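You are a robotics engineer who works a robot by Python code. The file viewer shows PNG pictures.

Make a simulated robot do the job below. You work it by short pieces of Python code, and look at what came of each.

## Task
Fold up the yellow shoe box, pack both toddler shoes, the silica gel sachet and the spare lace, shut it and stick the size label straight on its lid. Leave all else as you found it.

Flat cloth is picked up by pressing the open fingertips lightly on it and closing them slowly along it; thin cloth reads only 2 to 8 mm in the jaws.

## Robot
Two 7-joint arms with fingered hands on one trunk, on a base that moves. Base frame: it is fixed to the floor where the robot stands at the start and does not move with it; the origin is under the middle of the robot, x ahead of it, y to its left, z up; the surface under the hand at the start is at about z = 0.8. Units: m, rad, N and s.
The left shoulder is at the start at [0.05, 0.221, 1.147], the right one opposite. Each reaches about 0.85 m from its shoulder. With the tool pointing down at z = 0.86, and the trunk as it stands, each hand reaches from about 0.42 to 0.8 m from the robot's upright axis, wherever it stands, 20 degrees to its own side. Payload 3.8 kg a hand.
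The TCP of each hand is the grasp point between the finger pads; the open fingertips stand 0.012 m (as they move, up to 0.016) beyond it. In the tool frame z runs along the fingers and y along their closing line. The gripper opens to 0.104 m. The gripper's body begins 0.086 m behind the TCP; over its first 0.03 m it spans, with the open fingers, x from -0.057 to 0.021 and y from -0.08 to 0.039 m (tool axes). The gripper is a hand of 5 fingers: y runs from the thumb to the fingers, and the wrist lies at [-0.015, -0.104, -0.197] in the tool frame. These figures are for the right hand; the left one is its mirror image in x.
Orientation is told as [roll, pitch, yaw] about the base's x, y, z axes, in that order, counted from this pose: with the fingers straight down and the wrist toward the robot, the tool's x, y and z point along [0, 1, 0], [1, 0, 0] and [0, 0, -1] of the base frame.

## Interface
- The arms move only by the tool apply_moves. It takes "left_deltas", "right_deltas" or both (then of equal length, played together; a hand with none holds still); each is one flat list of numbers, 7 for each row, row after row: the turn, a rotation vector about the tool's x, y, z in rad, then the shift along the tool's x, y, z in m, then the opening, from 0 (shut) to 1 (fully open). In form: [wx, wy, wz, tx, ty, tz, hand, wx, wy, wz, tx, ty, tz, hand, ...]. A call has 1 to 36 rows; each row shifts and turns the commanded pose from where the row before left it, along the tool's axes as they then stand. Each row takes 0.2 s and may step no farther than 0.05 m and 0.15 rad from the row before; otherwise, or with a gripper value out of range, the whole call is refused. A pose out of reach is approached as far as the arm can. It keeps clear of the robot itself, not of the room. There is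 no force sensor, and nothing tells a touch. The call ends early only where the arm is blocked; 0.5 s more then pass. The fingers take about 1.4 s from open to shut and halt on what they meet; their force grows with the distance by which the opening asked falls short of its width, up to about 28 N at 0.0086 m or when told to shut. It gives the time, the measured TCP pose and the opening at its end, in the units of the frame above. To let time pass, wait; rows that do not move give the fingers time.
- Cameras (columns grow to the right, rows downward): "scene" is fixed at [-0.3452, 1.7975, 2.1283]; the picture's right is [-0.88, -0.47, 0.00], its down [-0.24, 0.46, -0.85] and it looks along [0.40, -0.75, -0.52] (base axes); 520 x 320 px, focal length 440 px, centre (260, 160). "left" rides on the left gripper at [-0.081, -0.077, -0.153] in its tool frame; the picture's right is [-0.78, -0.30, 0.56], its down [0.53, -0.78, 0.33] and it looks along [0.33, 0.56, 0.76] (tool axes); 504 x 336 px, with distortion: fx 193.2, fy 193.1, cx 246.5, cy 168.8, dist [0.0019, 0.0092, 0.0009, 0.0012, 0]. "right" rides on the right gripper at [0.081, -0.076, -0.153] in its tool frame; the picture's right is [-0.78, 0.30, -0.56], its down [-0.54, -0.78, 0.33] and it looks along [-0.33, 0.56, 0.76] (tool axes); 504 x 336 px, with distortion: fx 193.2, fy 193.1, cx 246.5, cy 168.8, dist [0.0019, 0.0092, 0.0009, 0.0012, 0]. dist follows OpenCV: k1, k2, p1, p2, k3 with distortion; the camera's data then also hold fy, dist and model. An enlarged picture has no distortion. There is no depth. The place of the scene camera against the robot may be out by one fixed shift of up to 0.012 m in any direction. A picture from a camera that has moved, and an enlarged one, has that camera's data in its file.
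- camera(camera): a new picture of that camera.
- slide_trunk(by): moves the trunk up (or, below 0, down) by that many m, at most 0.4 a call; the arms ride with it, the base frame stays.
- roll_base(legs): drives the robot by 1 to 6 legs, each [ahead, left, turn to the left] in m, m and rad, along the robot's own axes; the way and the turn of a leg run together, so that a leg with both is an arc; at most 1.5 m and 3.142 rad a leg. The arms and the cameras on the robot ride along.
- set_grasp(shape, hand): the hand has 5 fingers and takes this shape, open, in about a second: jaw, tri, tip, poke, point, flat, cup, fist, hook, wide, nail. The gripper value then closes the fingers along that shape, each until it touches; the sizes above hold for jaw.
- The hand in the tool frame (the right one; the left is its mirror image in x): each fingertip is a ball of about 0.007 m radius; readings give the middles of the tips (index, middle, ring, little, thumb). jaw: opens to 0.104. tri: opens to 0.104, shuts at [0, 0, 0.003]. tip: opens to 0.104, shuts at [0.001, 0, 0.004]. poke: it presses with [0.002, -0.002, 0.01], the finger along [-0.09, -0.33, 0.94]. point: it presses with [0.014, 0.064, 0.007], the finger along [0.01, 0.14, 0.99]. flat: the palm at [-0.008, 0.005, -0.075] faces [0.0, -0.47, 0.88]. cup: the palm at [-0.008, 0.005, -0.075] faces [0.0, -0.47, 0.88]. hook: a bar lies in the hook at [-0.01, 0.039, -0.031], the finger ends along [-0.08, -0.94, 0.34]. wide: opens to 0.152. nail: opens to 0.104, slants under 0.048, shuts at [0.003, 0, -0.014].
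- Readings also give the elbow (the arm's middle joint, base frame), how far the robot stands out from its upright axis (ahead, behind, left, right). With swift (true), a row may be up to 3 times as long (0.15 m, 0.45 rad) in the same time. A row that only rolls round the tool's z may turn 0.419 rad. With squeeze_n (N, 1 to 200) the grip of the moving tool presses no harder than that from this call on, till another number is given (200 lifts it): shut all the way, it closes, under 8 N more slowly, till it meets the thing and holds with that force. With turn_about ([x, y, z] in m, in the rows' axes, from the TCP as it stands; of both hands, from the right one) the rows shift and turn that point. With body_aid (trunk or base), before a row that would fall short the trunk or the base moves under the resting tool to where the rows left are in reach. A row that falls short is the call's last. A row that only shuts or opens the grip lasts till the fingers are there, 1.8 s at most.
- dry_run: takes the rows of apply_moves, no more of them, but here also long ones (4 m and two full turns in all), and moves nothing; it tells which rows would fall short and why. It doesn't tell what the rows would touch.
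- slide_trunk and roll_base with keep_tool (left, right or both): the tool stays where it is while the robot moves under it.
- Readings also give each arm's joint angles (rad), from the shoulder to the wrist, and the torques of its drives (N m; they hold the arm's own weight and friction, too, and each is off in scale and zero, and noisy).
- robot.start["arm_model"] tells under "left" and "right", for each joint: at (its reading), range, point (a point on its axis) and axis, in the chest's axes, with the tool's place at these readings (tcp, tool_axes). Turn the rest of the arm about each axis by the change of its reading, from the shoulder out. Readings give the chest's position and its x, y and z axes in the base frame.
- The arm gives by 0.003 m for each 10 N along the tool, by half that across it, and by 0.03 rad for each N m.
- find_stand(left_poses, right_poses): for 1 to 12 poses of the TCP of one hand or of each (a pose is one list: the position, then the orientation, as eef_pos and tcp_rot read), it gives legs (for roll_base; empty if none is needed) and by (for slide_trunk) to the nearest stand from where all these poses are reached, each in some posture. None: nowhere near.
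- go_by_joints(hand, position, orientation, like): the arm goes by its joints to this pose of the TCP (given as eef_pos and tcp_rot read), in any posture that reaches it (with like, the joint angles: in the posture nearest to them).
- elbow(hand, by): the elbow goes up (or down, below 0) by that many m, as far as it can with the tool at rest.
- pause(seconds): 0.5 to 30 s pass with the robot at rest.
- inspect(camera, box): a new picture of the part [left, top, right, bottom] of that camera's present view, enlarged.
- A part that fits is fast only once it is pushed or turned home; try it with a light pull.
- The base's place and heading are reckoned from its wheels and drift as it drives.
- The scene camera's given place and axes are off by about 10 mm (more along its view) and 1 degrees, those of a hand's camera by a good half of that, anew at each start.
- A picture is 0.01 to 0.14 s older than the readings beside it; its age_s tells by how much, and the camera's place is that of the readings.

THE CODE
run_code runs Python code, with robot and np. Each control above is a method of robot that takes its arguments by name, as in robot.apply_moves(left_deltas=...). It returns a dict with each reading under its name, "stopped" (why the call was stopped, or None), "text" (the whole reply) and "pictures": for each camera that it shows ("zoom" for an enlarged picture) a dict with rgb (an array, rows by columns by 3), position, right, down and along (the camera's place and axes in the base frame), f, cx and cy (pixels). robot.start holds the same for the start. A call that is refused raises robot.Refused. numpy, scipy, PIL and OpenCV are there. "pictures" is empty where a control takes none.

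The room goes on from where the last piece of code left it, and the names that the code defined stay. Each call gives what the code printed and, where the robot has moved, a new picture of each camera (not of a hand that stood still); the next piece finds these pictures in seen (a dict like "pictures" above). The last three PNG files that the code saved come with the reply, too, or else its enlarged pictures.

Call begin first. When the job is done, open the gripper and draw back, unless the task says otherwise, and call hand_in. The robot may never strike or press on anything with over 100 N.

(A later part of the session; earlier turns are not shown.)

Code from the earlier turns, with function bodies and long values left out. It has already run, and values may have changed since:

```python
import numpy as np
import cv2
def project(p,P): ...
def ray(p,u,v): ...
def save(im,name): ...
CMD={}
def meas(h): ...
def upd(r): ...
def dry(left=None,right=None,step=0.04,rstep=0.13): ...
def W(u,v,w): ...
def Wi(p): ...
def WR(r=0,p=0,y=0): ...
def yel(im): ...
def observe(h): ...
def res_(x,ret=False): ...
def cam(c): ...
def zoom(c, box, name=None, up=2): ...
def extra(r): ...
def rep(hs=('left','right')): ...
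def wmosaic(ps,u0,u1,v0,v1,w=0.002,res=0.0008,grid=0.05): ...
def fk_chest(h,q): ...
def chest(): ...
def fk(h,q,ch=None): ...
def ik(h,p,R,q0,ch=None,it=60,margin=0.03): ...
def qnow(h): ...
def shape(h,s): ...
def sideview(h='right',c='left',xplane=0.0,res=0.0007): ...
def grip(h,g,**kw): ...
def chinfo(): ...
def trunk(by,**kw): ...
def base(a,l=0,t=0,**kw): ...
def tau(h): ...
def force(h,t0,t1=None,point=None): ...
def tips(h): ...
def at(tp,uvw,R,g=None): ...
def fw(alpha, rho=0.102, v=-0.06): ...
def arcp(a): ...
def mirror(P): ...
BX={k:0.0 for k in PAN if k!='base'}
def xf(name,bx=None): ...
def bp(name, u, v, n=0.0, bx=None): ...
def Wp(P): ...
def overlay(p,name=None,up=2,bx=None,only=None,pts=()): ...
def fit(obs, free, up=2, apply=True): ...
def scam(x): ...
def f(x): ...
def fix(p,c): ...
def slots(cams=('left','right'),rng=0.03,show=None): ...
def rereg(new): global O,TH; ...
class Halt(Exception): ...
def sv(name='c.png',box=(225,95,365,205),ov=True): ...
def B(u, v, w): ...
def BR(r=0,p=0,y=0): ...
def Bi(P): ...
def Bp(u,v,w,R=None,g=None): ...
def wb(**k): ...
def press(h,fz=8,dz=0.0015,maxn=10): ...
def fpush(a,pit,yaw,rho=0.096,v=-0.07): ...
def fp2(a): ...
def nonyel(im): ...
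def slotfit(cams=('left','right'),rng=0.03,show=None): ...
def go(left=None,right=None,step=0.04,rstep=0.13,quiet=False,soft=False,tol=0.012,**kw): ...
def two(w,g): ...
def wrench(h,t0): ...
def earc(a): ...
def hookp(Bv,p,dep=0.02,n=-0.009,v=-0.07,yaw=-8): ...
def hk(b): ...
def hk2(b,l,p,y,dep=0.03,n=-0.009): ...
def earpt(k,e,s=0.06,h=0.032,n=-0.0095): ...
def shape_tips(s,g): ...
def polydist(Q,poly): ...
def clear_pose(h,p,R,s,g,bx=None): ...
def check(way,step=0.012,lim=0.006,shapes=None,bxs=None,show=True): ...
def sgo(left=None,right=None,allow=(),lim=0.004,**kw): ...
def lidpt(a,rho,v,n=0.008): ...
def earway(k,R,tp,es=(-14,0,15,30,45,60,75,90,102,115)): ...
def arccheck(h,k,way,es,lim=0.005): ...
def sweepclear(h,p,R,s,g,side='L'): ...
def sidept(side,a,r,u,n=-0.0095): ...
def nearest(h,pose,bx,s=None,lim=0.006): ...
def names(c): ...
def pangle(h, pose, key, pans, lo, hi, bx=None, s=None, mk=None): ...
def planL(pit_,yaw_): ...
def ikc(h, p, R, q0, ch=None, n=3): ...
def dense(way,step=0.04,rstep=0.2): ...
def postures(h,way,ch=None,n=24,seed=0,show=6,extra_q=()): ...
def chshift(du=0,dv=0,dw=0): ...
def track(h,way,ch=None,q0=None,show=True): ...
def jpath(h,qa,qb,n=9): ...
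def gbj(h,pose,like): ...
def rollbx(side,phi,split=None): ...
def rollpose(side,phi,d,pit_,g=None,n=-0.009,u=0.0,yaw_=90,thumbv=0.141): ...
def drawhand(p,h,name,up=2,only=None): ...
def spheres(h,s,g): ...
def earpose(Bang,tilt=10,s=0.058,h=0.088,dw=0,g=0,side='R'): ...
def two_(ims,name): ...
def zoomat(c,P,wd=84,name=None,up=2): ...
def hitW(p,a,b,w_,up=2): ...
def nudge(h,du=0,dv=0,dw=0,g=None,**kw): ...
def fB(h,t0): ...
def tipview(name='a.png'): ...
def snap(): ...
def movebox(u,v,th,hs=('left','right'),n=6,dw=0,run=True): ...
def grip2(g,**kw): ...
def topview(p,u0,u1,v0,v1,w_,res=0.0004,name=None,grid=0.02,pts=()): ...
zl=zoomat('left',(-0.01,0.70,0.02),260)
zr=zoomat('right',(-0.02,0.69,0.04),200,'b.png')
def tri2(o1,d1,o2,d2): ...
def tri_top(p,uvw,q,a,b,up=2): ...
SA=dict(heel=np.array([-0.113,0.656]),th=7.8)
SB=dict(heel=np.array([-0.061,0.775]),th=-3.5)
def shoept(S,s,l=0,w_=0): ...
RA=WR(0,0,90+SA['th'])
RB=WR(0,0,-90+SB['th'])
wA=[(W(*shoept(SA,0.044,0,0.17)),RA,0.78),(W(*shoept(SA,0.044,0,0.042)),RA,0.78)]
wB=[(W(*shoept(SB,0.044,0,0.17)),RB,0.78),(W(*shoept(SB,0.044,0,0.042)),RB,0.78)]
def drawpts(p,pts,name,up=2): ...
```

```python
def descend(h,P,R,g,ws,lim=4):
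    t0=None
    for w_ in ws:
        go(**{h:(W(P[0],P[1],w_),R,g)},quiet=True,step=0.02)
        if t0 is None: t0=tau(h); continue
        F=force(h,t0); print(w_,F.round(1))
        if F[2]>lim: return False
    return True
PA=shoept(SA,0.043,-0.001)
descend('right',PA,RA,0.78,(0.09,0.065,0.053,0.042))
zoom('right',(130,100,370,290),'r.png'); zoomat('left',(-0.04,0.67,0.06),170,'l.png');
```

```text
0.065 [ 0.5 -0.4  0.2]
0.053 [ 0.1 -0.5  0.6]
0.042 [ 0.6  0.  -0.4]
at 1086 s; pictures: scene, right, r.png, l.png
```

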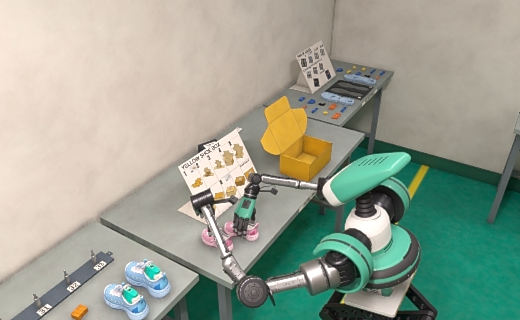

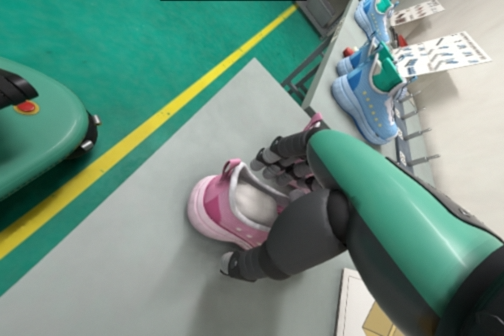

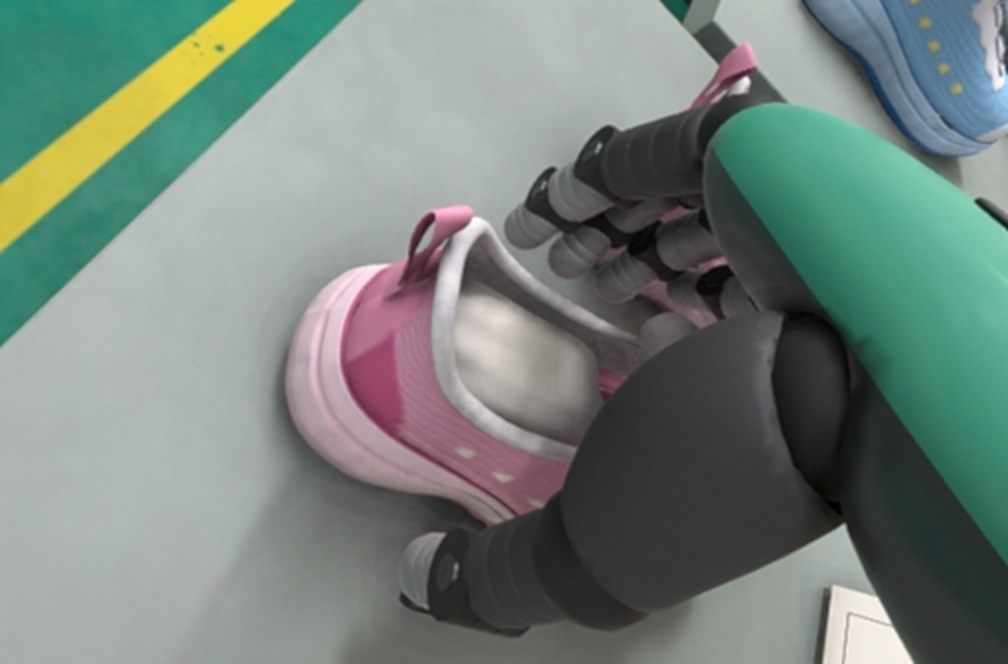

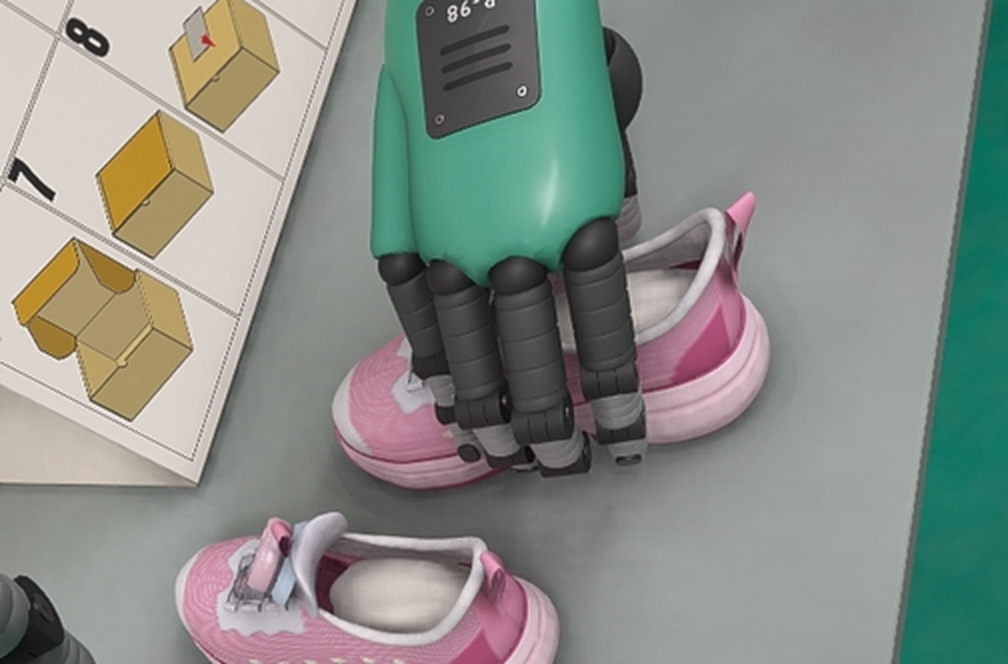

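```python
grip('right',0,squeeze_n=14); r=grip('right',0); r=grip('right',0); print(r['right_finger_gap'],tips('right').round(3).tolist())
go(right=(CMD['right'][0]+np.array([0,0,0.03]),None,0),step=0.01)
upd(robot.pause(seconds=1))
zoom('right',(130,100,370,290),'r.png'); zoomat('left',(-0.04,0.67,0.08),170,'l.png');
```

```text
0.0403 [[-0.08, 0.685, 0.037], [-0.062, 0.687, 0.038], [-0.045, 0.689, 0.042], [-0.033, 0.709, 0.053], [-0.065, 0.63, 0.039]]
right W [-0.0712  0.6608  0.0714] rpy [ 0.3 -0.1 97.8] gap 0.04 jaw err mm [-0.9 -0.  -0.6] deg [ 0.   0.3 -0. ] q [ 1.44  0.26 -0.94  1.18  1.56 -1.51 -0.93]
at 1091 s; pictures: scene, right, r.png, l.png
```

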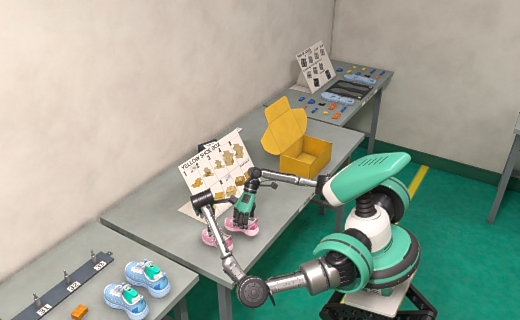

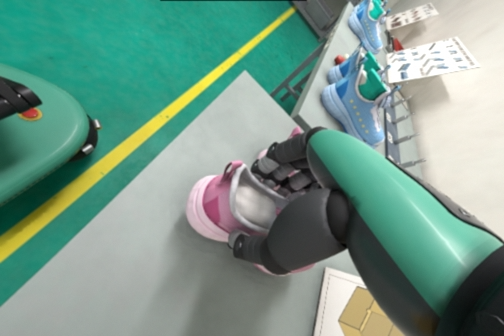

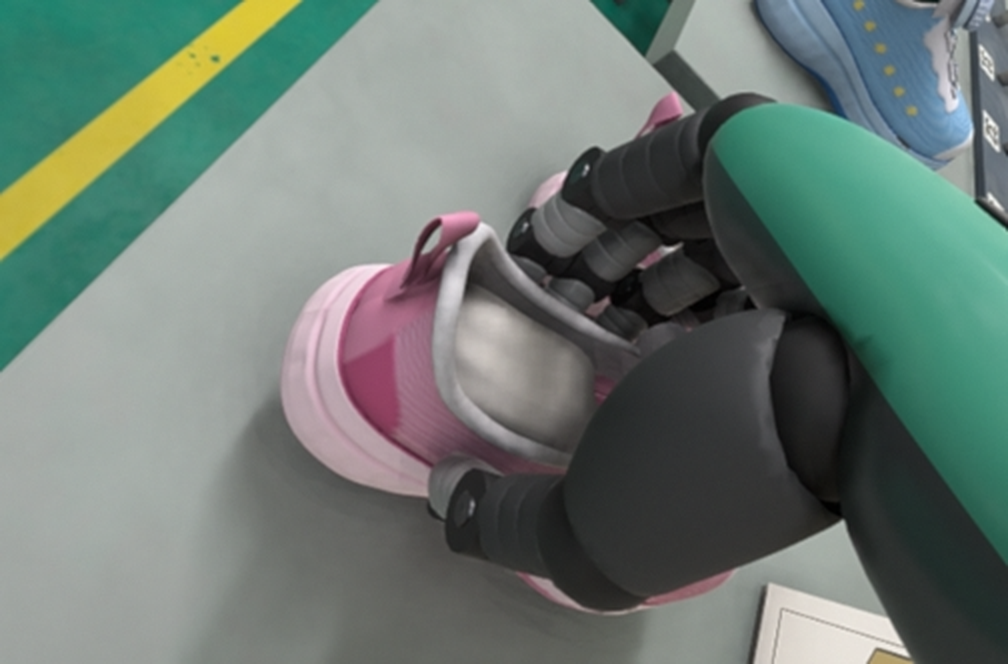

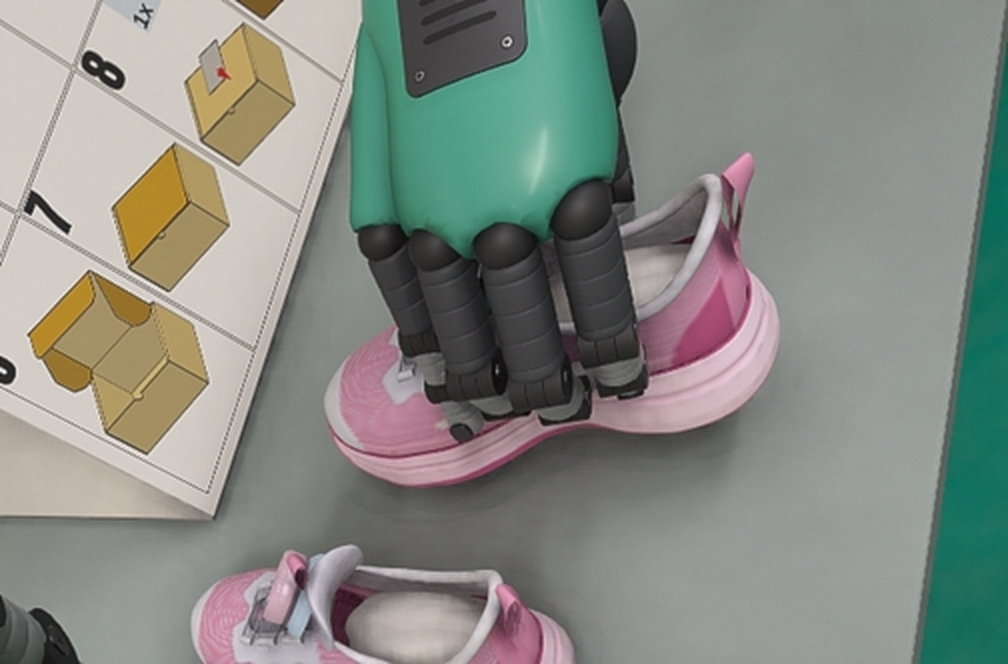

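```python
grip('right',0,squeeze_n=20)
go(right=[(CMD['right'][0]+np.array([0,0,0.13]),None,0),(W(-0.15,0.44,0.24),WR(0,0,40),0)],step=0.025,rstep=0.08)
go(left=wB[0])
drawpts(cam('left'),[(-0.0617,0.7787,0.0863),(0.0103,0.7726,0.0994),(0.0943,0.7638,0.0387),shoept(SB,0.044,0.025,0.042),shoept(SB,0.044,-0.025,0.042)],'l.png')
```

```text
right W [-0.1497  0.4401  0.2405] rpy [ 0.2 -0.1 40. ] gap 0.0368 jaw err mm [0.3 0.1 0.5] deg [0.2 0.  0. ] q [ 1.47  1.03 -0.64  1.95  1.56 -1.58  0.13]
left W [-0.0153  0.773   0.1702] rpy [ -0.1  -0.2 -93.5] gap 0.0825 jaw err mm [1.8 0.7 0.2] deg [-0.2  0.1 -0. ] q [ 1.64  0.36 -0.77  0.89  1.57 -1.77 -1.1 ]
at 1097 s; pictures: scene, right, left, l.png
```

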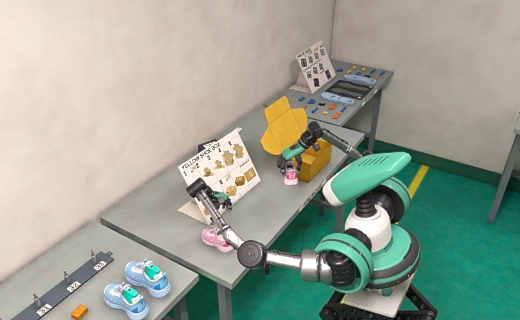

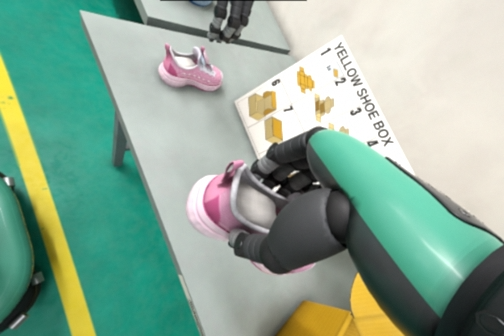

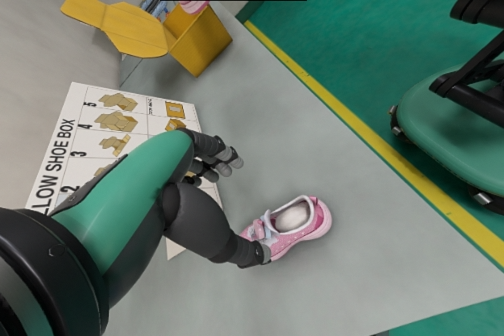

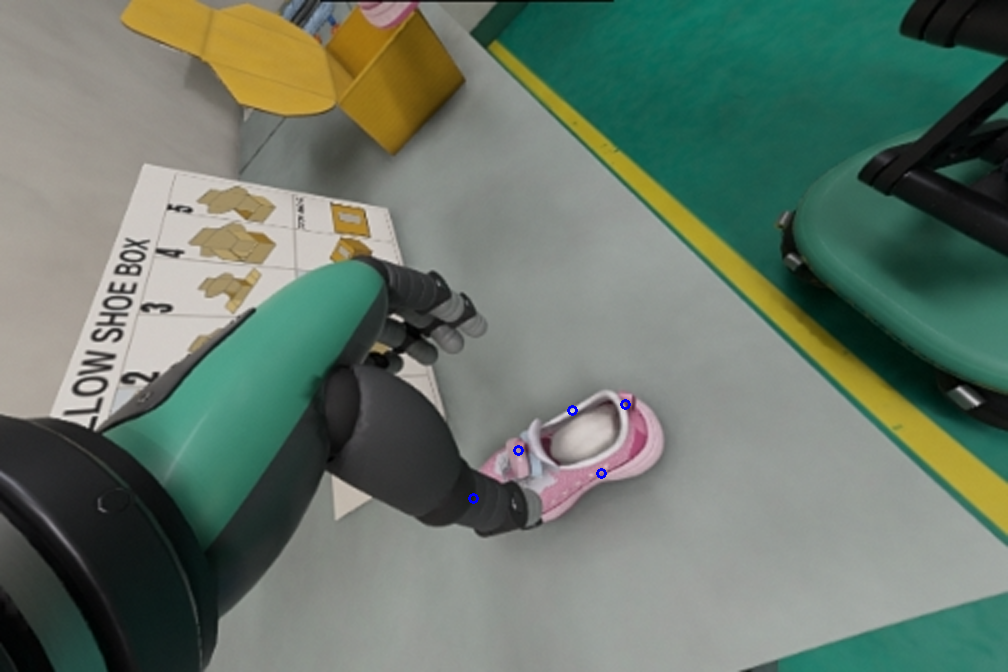

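```python
PB=shoept(SB,0.042,-0.001)
ok=descend('left',PB,RB,0.78,(0.09,0.065,0.053,0.042)); assert ok
grip('left',0,squeeze_n=14); r=grip('left',0); r=grip('left',0); print(r['left_finger_gap'],tips('left').round(3).tolist())
grip('left',0,squeeze_n=20)
go(left=(CMD['left'][0]+np.array([0,0,0.03]),None,0),step=0.01)
upd(robot.pause(seconds=1))
zoom('left',(130,100,370,290),'l.png'); zoomat('right',(0.02,0.77,0.08),130,'r.png');
```

```text
0.065 [0.  0.5 1.2]
0.053 [-0.   0.2  0.3]
0.042 [0.1 0.2 0.7]
0.0385 [[-0.025, 0.748, 0.038], [-0.008, 0.748, 0.038], [0.009, 0.748, 0.042], [0.021, 0.729, 0.054], [-0.015, 0.802, 0.038]]
left W [-0.0174  0.7722  0.0727] rpy [ -0.1  -0.1 -93.5] gap 0.0359 jaw err mm [1.8 0.7 0.7] deg [-0.1  0.1 -0. ] q [ 1.46  0.4  -0.8   0.98  1.55 -1.63 -1.17]
at 1106 s; pictures: scene, left, l.png, r.png
```

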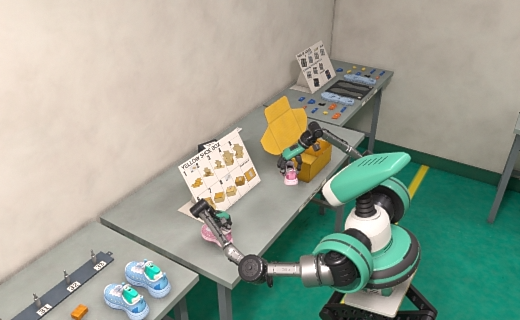

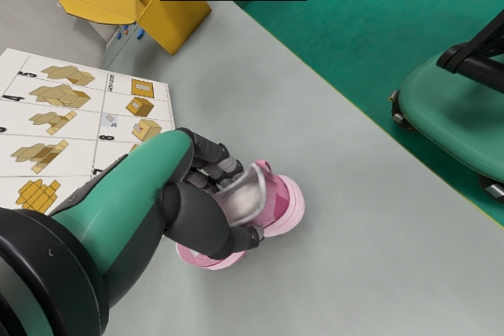

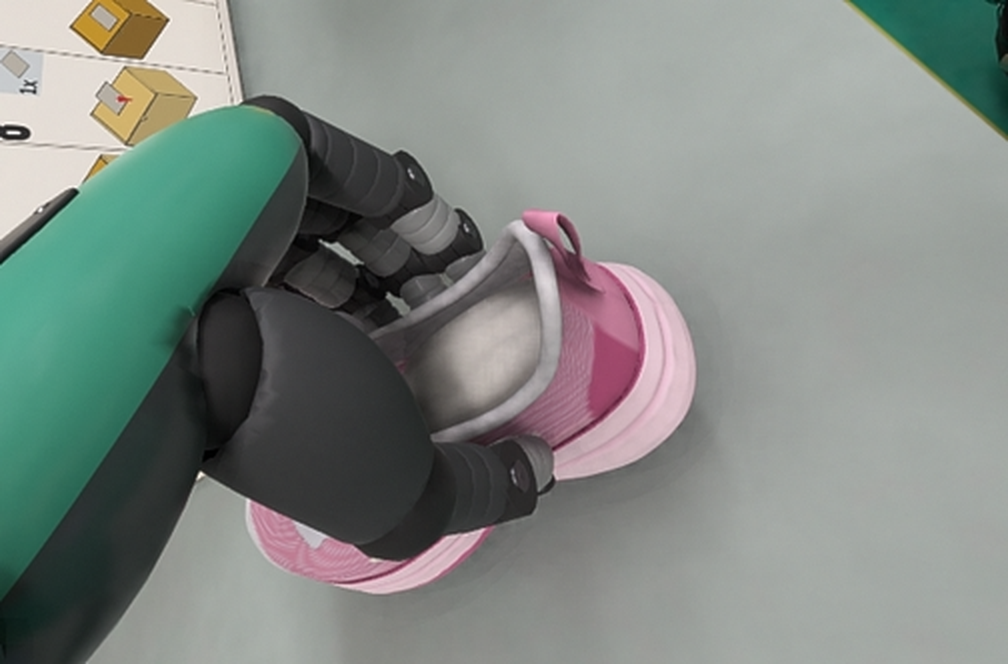

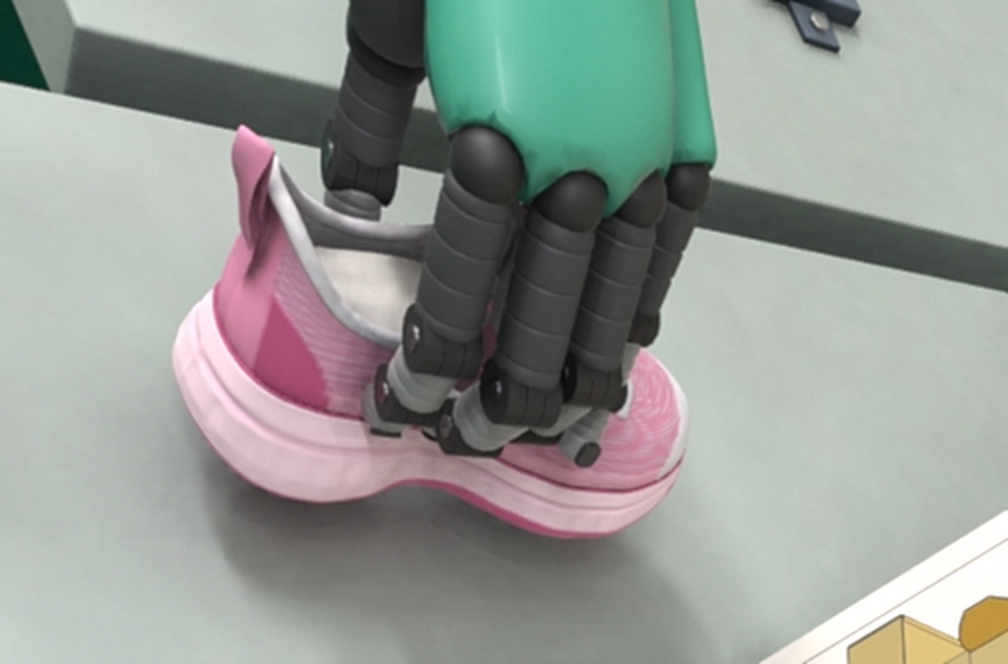

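```python
go(left=[(CMD['left'][0]+np.array([0,0,0.13]),None,0),(W(-0.15,0.87,0.24),WR(0,0,-40),0)],step=0.025,rstep=0.08)
base(0,-0.62); rep()
pl=cam('left'); overlay(pl,'l.png'); pr=cam('right'); overlay(pr,'r.png'); ps=sv('c.png',(255,85,385,205));
```

```text
left W [-0.1485  0.8691  0.2405] rpy [  0.1  -0.  -40. ] gap 0.0349 jaw err mm [ 1.5 -0.9  0.5] deg [ 0.1 -0.1  0. ] q [ 1.39  1.05 -0.55  1.95  1.54 -1.61  0.09]
chest W [-0.6135  0.0069  0.2796] pitch 13.4 base W [-0.65  0.01] hd -0.6 [-0.158, 0.299] [0.569, 0.376, 0.546, 0.542]
left W [-0.1513  0.2271  0.2395] rpy [  0.   -0.1 -40.1] gap 0.0349 jaw err mm [0. 0. 0.] deg [0. 0. 0.] q [ 1.39  1.05 -0.55  1.96  1.55 -1.61  0.09]
right W [-0.1525 -0.2039  0.2409] rpy [ 0.3  0.  39.9] gap 0.0359 jaw err mm [0. 0. 0.] deg [0. 0. 0.] q [ 1.46  1.04 -0.64  1.95  1.56 -1.57  0.12]
at 1115 s; pictures: scene, right, left, l.png, r.png, c.png
```

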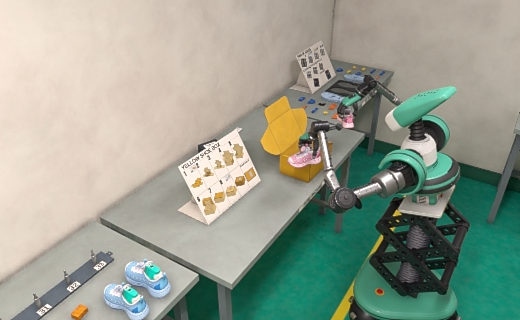

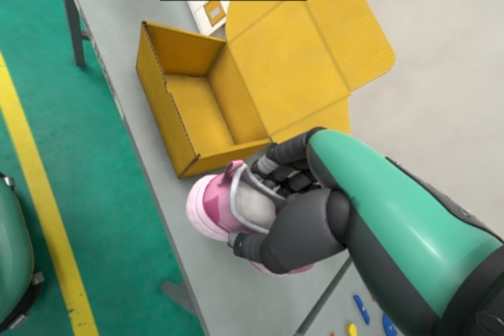

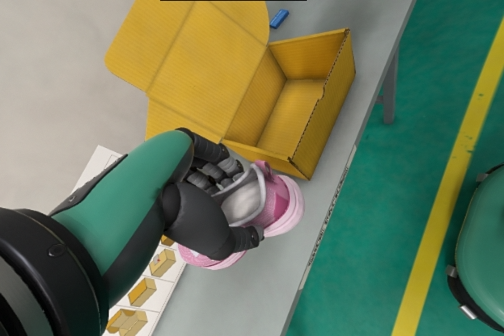

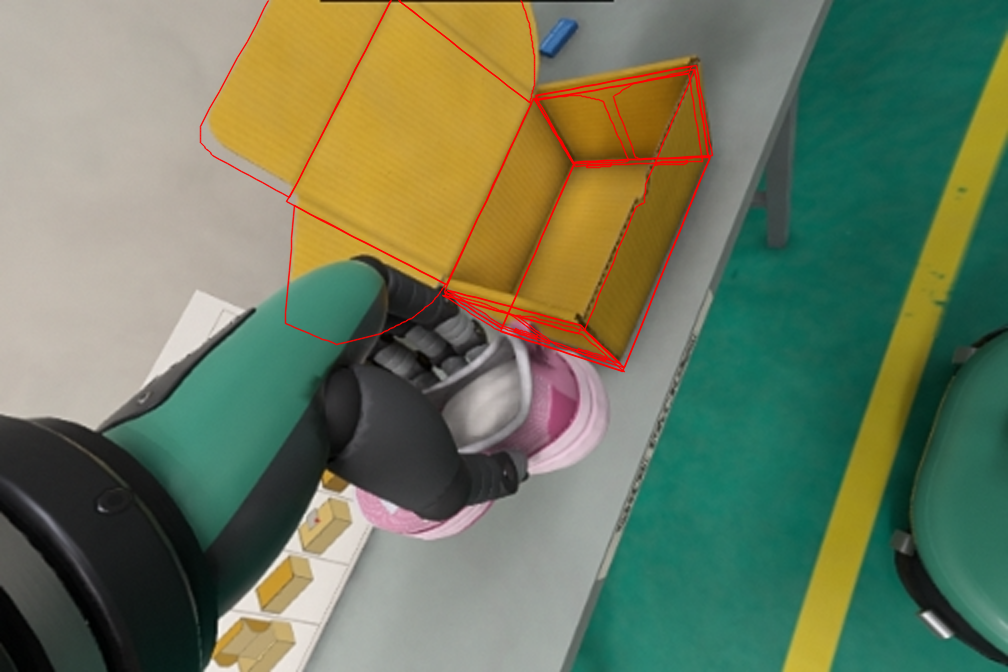

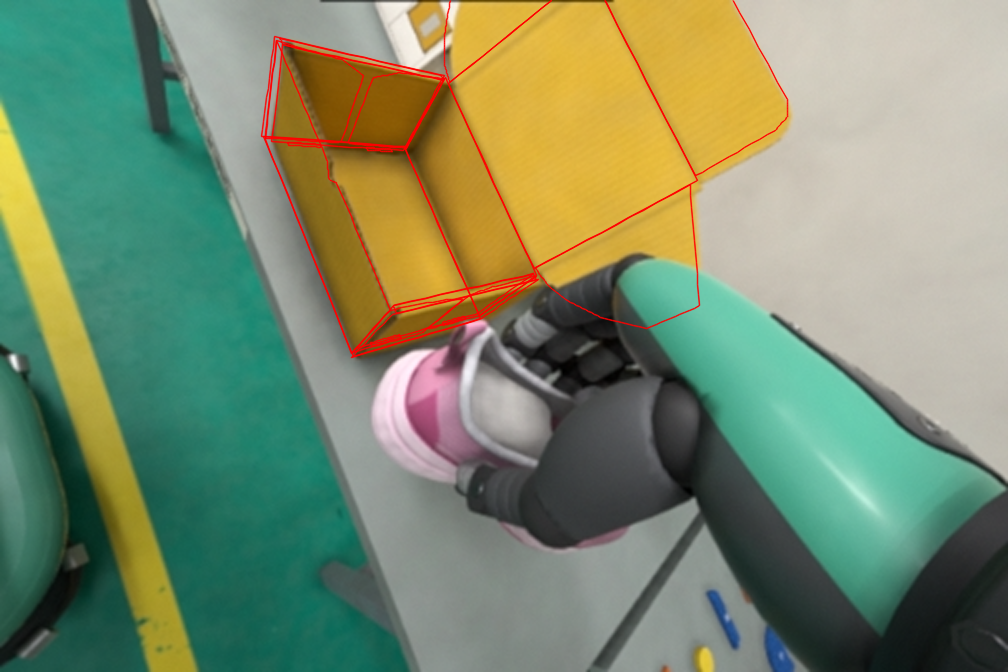

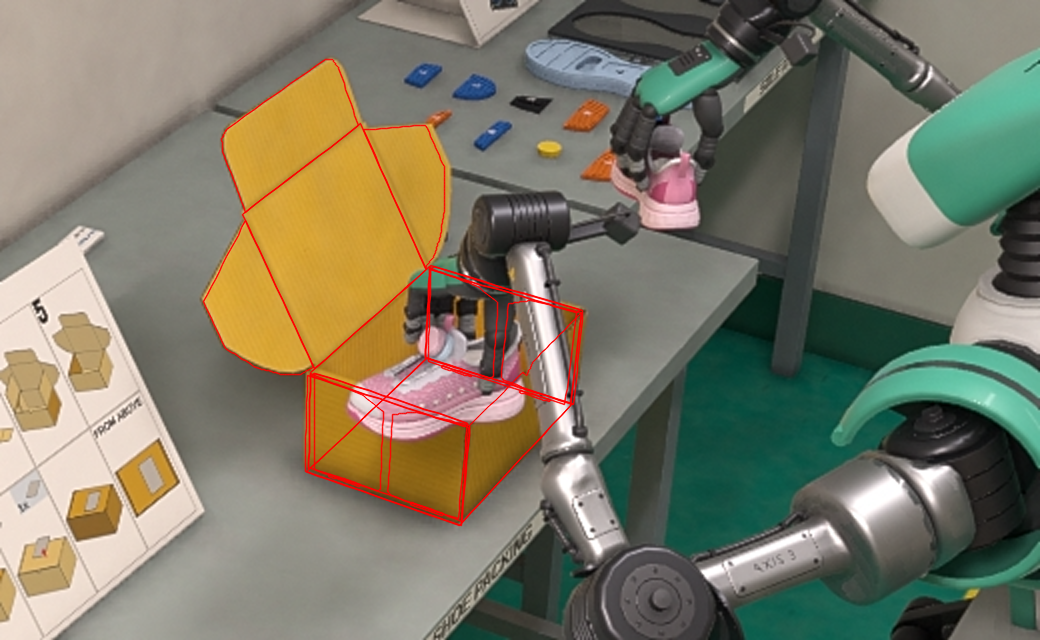

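```python
fit([(pl,'sR',-0.088,-0.243,698,59),(pl,'sR',-0.088,-0.129,711,151),(pl,'lid',0.372,0.117,294,193),(pl,'lid',0.2015,0.117,447,279),(pr,'sR',-0.088,-0.129,356,359),(pr,'lid',0.372,-0.117,701,189),(pr,'lid',0.2015,-0.117,541,279),(pr,'sL',-0.088,0.243,278,43)],['u','v','th'])
overlay(pl,'l.png'); overlay(pr,'r.png')
for h in('left','right'):
    pp,RR=meas(h); print(h,(RR.T@(Wp(tips(h))-pp).T).T.round(3).tolist())
for pit_ in(0,5):
  for u_ in(-0.036,-0.032):
    print('L',pit_,u_,[x for x in nearest('left',Bp(u_,-0.055,0.045,BR(0,pit_,0),0.5),BX,lim=0.012)])
  for u_ in(0.031,0.035):
    print('R',-pit_,u_,[x for x in nearest('right',Bp(u_,0.055,0.045,BR(0,-pit_,0),0.5),BX,lim=0.012)])
```

```text
{'u': -0.0261, 'v': 0.0138, 'th': -0.3804} res mm [-0.5 -0.7  2.7 -1.  -5.2  0.8  0.7 -1.4 -1.6  3.7  1.2 -1.  -4.  -4.8
  3.1  1.1]
left [[-0.006, 0.024, 0.004], [0.011, 0.022, 0.004], [0.027, 0.022, 0.0], [0.042, 0.042, -0.011], [0.0, -0.03, 0.003]]
right [[0.006, 0.026, 0.005], [-0.012, 0.024, 0.004], [-0.028, 0.024, -0.0], [-0.042, 0.041, -0.013], [0.001, -0.029, 0.003]]
L 0 -0.036 [('thumb', 'F', 0)]
L 0 -0.032 [('thumb', 'F', 4)]
R 0 0.031 [('ring', 'B', 0), ('idx', 'B', 1), ('mid', 'B', -2), ('lit', 'B', 6), ('mid', 'lid', 12)]
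R 0 0.035 [('ring', 'B', -4), ('idx', 'B', -3), ('mid', 'B', -6), ('lit', 'B', 2), ('ring', 'lid', 10), ('idx', 'lid', 9), ('mid', 'lid', 8), ('palm', 'lid', 12), ('lit', 'lid', 11)]
L 5 -0.036 [('thumb', 'F', 3)]
L 5 -0.032 [('thumb', 'F', 7)]
R -5 0.031 [('ring', 'B', 4), ('idx', 'B', 5), ('mid', 'B', 2), ('lit', 'B', 11)]
R -5 0.035 [('ring', 'B', 0), ('idx', 'B', 1), ('mid', 'B', -2), ('lit', 'B', 7), ('ring', 'lid', 12)]
at 1115 s; pictures: l.png, r.png
```

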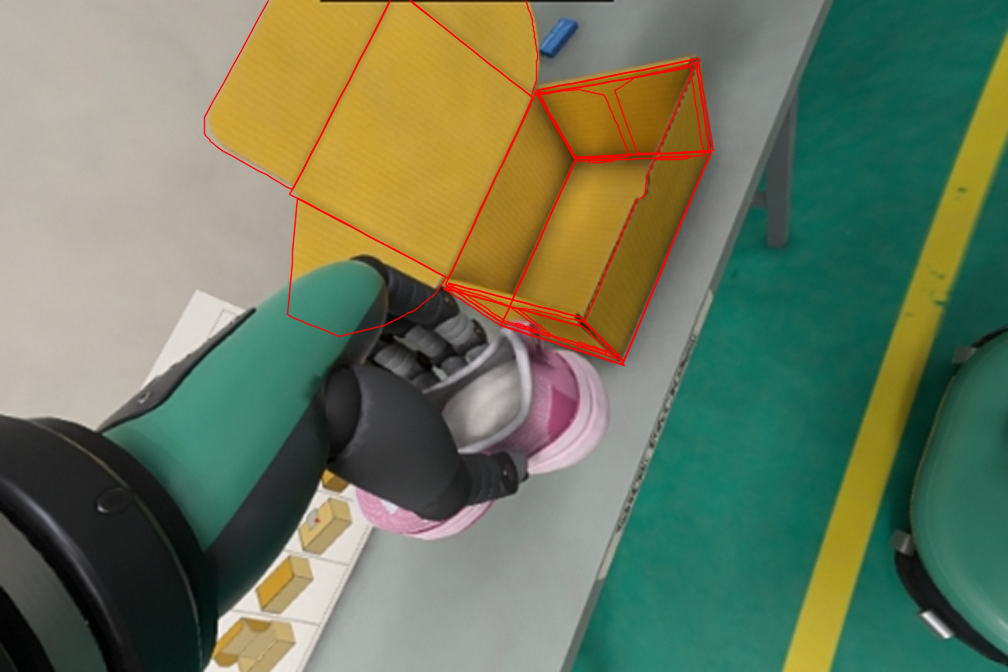

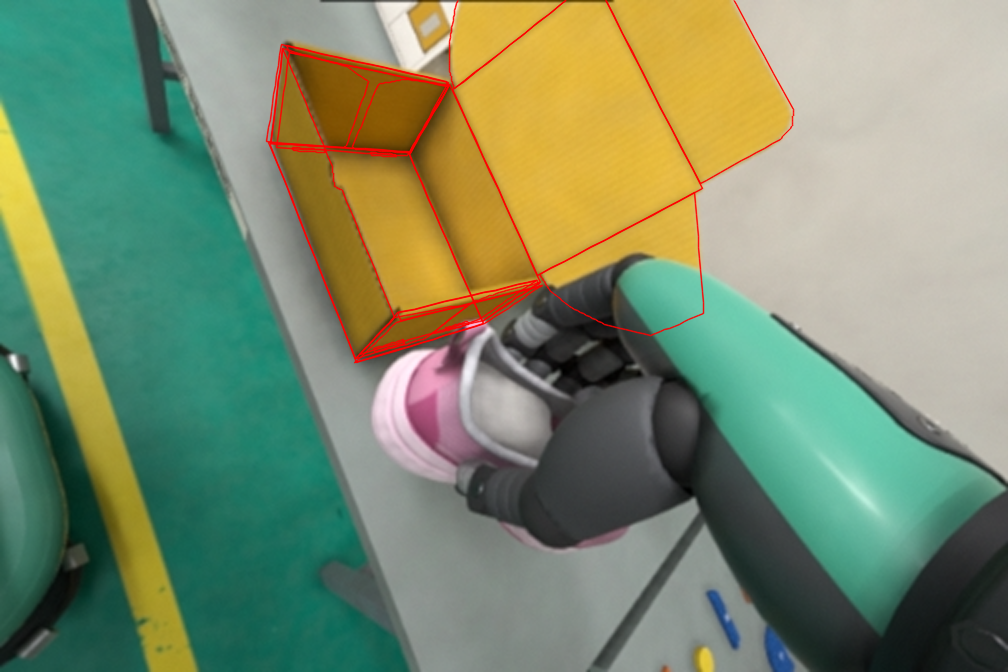

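```python
RLp=BR(0,3,3)
wl=[Bp(-0.033,-0.055,0.22,RLp,0),Bp(-0.033,-0.055,0.17,RLp,0)]
go(right=(W(-0.10,-0.31,0.25),WR(0,0,65),0),step=0.03)
r=dry(left=wl+[Bp(-0.033,-0.055,0.045,RLp,0)])
sgo(left=wl,step=0.025,rstep=0.08)
def shoeout(h,ws=(0.015,),pose=None):
    pp,RR=pose or meas(h); sg=1 if h=='left' else -1
    prof=[(0,0),(0.008,0.018),(0.03,0.028),(0.065,0.026),(0.11,0.033),(0.14,0.028),(0.158,0.015),(0.165,0)]
    return [Wi(pp+RR@np.array([sg*(s-0.043),-0.003+e*l,0.042-w_])) for w_ in ws for s,l in prof for e in(1,-1)]
drawpts(zoomat('right',B(-0.03,-0.02,0.13),200),shoeout('left'),'r.png'); drawpts(cam('left'),shoeout('left'),'l.png'); sv('c.png',(270,115,350,185));
```

```text
right W [-0.0995 -0.3097  0.249 ] rpy [-0.1 -0.1 65. ] gap 0.0357 jaw err mm [ 0.5  0.3 -1. ] deg [ 0.  -0.1  0. ] q [ 1.55  0.93 -0.61  1.37  1.71 -1.79 -0.68]
every row is in reach
left fingertips at the last pose, as now bent (base frame): [[0.398, -0.143, 0.84], [0.397, -0.126, 0.84], [0.398, -0.11, 0.844], [0.416, -0.096, 0.855], [0.344, -0.136, 0.844]]
check(29): clear
left W [-0.0599 -0.0421  0.1703] rpy [0.2 2.9 2.5] gap 0.0355 jaw err mm [-0.4 -1.1  0.3] deg [ 0.2 -0.1 -0.1] q [ 1.77  0.2  -1.23  1.46  0.92 -1.69  1.16]
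at 1119 s; pictures: scene, right, left, r.png, l.png, c.png
```

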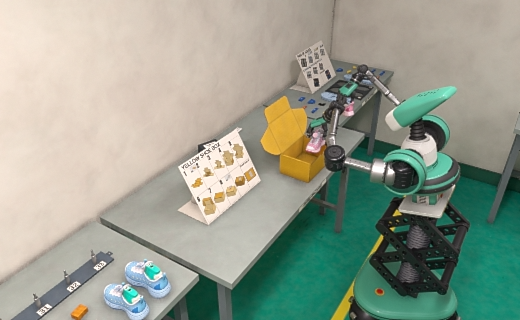

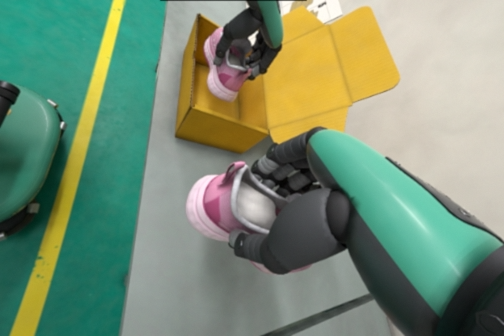

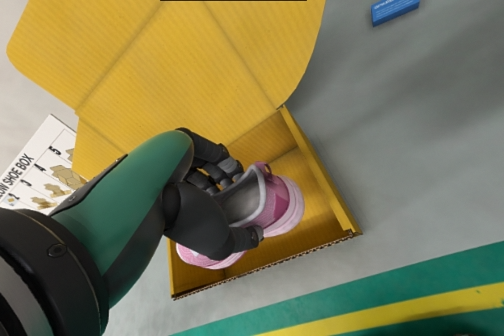

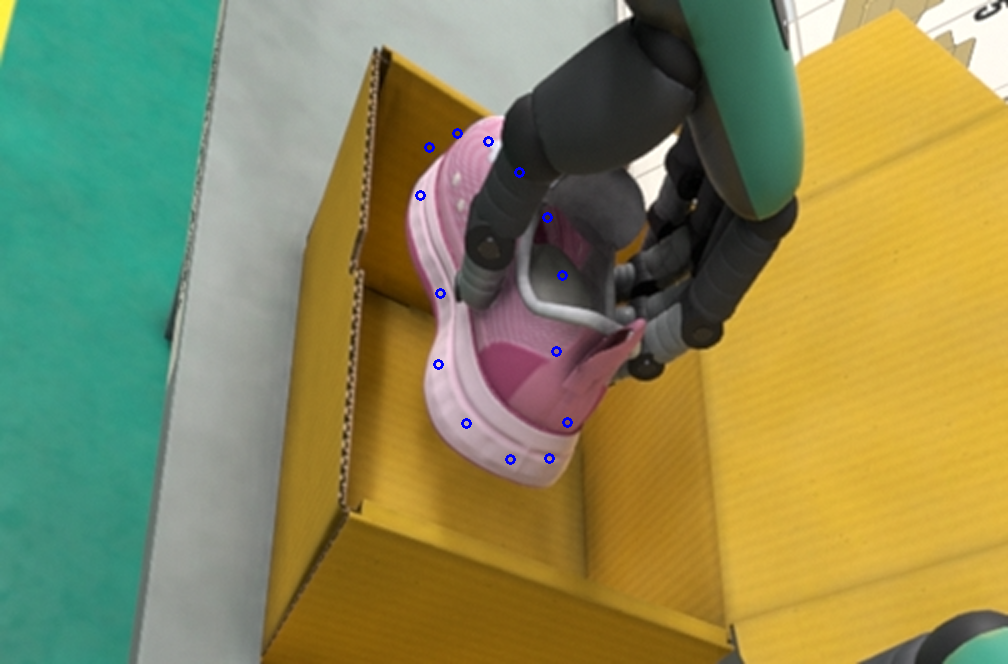

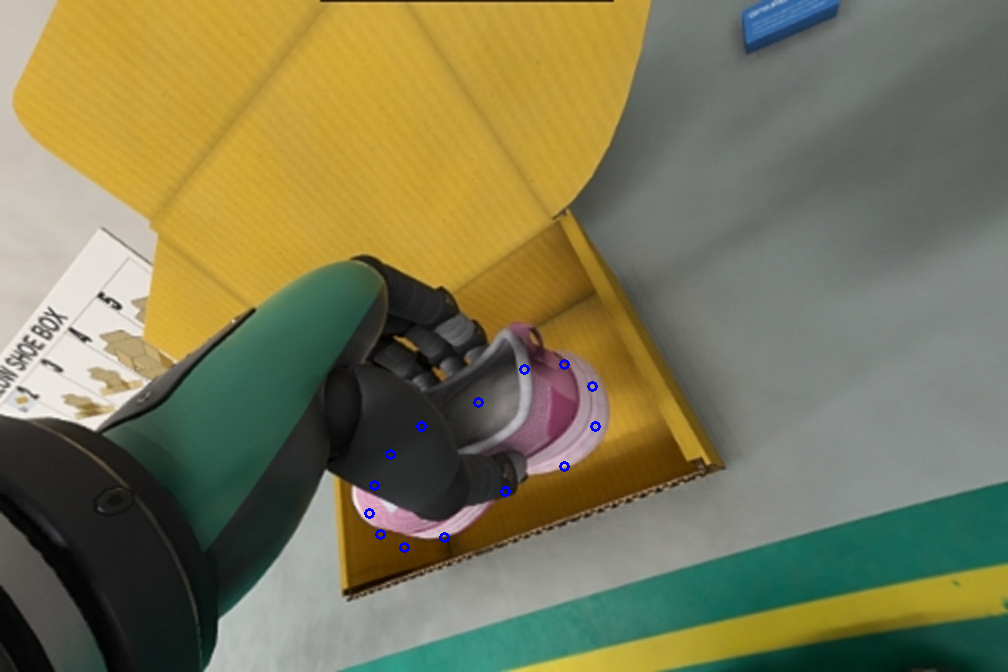

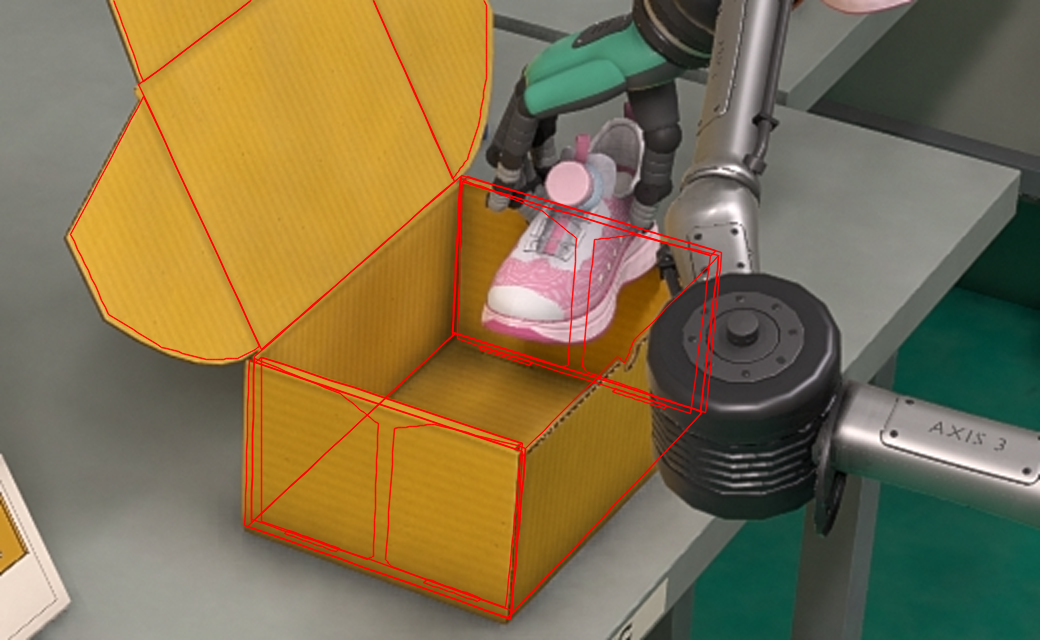

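```python
import inspect as _insp, time
rep()
print(BX)
p=cam('scene'); pl=cam('left'); pr=cam('right')
two_([pl['rgb'],pr['rgb']],'hands.png')
sv('sv.png',(255,85,385,205))
```

```text
left W [-0.0599 -0.0421  0.1703] rpy [0.2 2.9 2.5] gap 0.0355 jaw err mm [-0.4 -1.1  0.3] deg [ 0.2 -0.1 -0.1] q [ 1.77  0.2  -1.23  1.46  0.92 -1.69  1.16]
right W [-0.1001 -0.311   0.2493] rpy [-0.1  0.1 64.9] gap 0.0358 jaw err mm [-0.1 -1.  -0.7] deg [-0.1 -0.  -0.1] q [ 1.55  0.93 -0.61  1.37  1.71 -1.79 -0.68]
{'F': 89, 'eFL': 90, 'eFR': 89, 'B': 89.5, 'eBL': 90, 'eBR': 91, 'lid': -29.16478130255682, 'dL': 0.0, 'dR': 0, 'T': 6, 'sL': 90, 'sR': 90, 'rL': 88, 'rR': 90, 'iL': 92, 'iR': 90, 'u': -0.026091358844581483, 'v': 0.013776305747937066, 'th': -0.3804394249887513, 'w': 0.001, 'rx': 0, 'ry': 0}
at 1119 s; pictures: hands.png, sv.png
```

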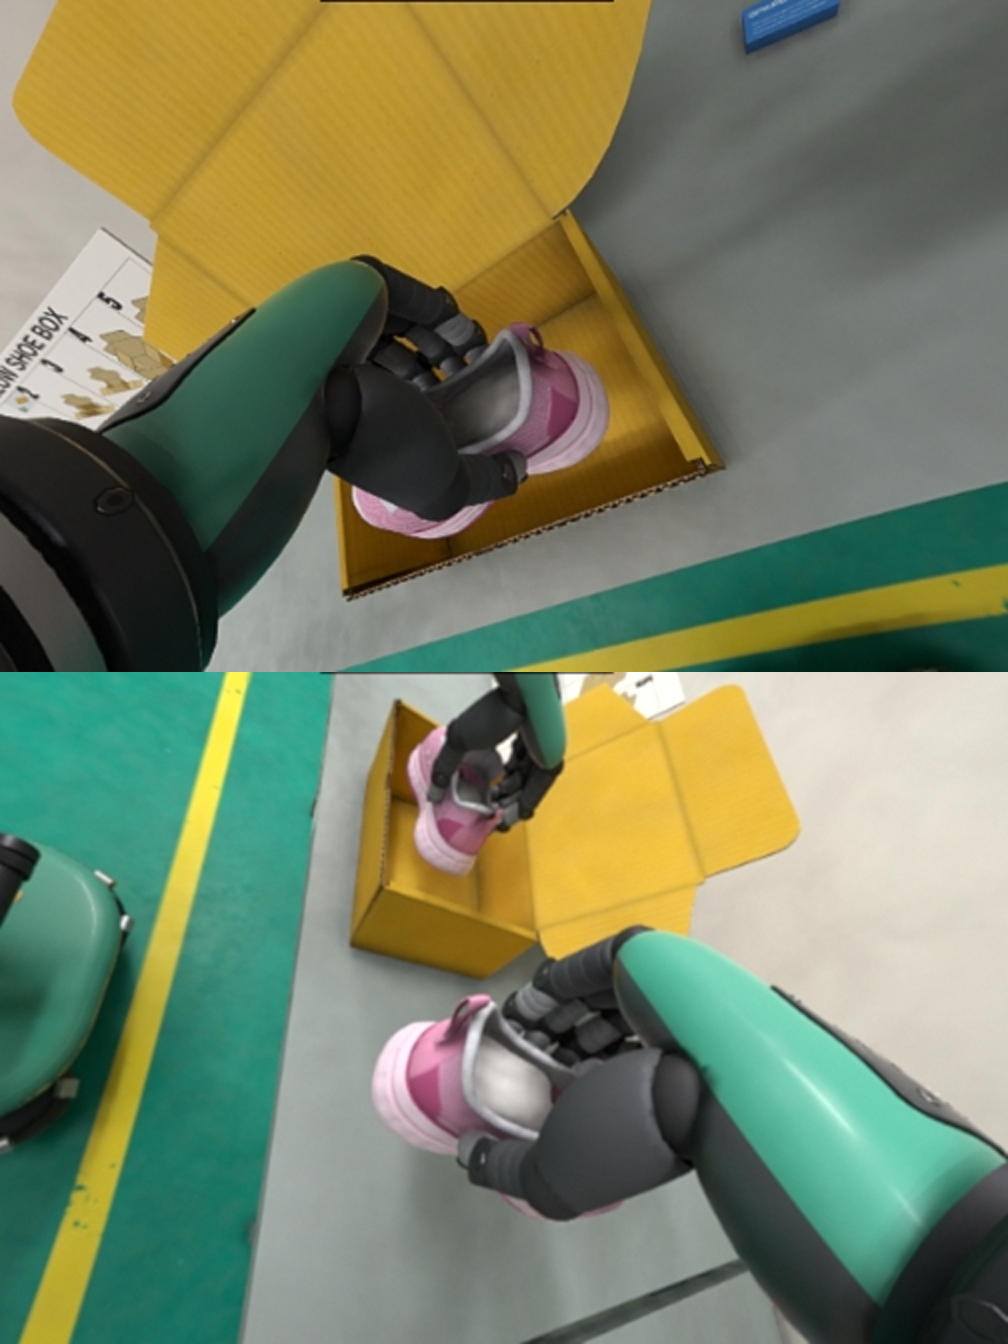

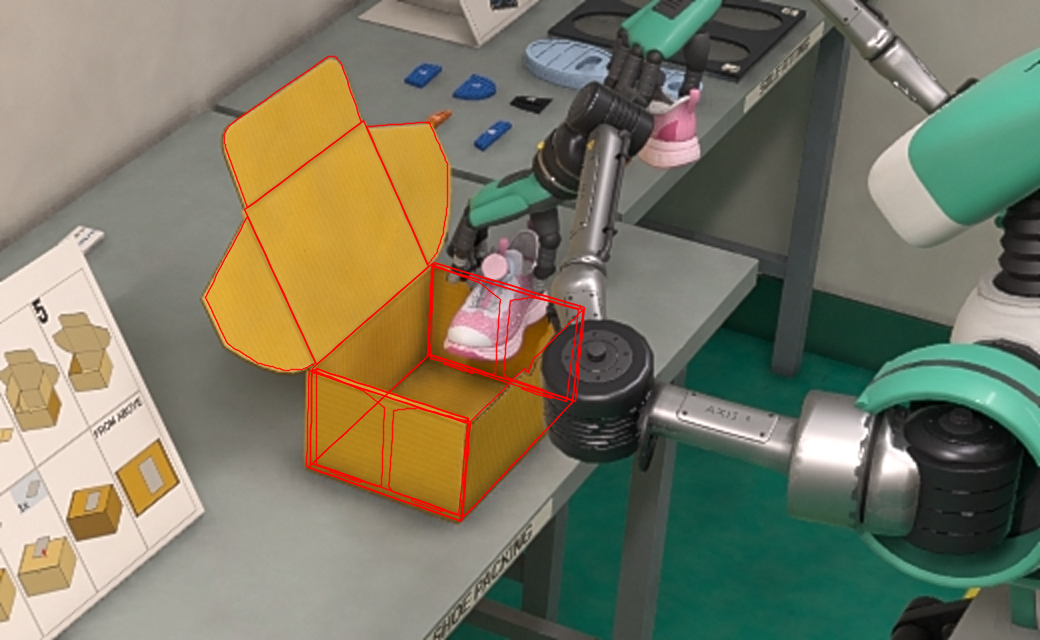

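```python
RLp=BR(0,3,3)
for w_ in (0.13,0.10,0.07,0.045):
    print(w_, nearest('left',Bp(-0.033,-0.055,w_,RLp,0.36),BX,lim=0.012), nearest('left',Bp(-0.033,-0.055,w_,RLp,0.5),BX,lim=0.012))
print([Bi(x).round(3).tolist() for x in shoeout('left')])
go(left=Bp(-0.033,-0.055,0.16,RLp,0),quiet=True,step=0.02)
t0=tau('left')
for w_ in (0.145,0.13,0.11,0.09):
    go(left=Bp(-0.033,-0.055,w_,RLp,0),quiet=True,step=0.012)
    F=fB('left',t0); print(w_,F)
    if F[2]>4: break
rep(['left'])
pl=cam('left'); pr=cam('right')
two_([pl['rgb'],pr['rgb']],'hands.png')
sv('sv.png',(255,85,385,205))
```

```text
0.13 [] []
0.1 [] [('thumb', 'F', 8)]
0.07 [('thumb', 'F', 9)] [('thumb', 'F', 6)]
0.045 [('thumb', 'F', 8)] [('thumb', 'F', 6)]
[[-0.036, -0.099, 0.143], [-0.036, -0.099, 0.143], [-0.018, -0.09, 0.142], [-0.054, -0.092, 0.144], [-0.009, -0.068, 0.142], [-0.065, -0.071, 0.145], [-0.013, -0.033, 0.142], [-0.065, -0.036, 0.145], [-0.008, 0.012, 0.142], [-0.074, 0.009, 0.145], [-0.015, 0.042, 0.142], [-0.071, 0.039, 0.145], [-0.029, 0.059, 0.143], [-0.059, 0.058, 0.145], [-0.044, 0.066, 0.144], [-0.044, 0.066, 0.144]]
0.145 [-1.   0.7  1.6]
0.13 [-0.1  0.1  0.8]
0.11 [-0.6  0.3  0.6]
0.09 [-0.2 -0.1  0.3]
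left W [-0.0597 -0.0427  0.0912] rpy [0.2 2.9 2.5] gap 0.0355 jaw err mm [-0.3 -1.7  1.2] deg [ 0.2 -0.1 -0.1] q [ 1.64  0.24 -1.31  1.51  0.83 -1.59  1.22]
at 1124 s; pictures: scene, left, hands.png, sv.png
```

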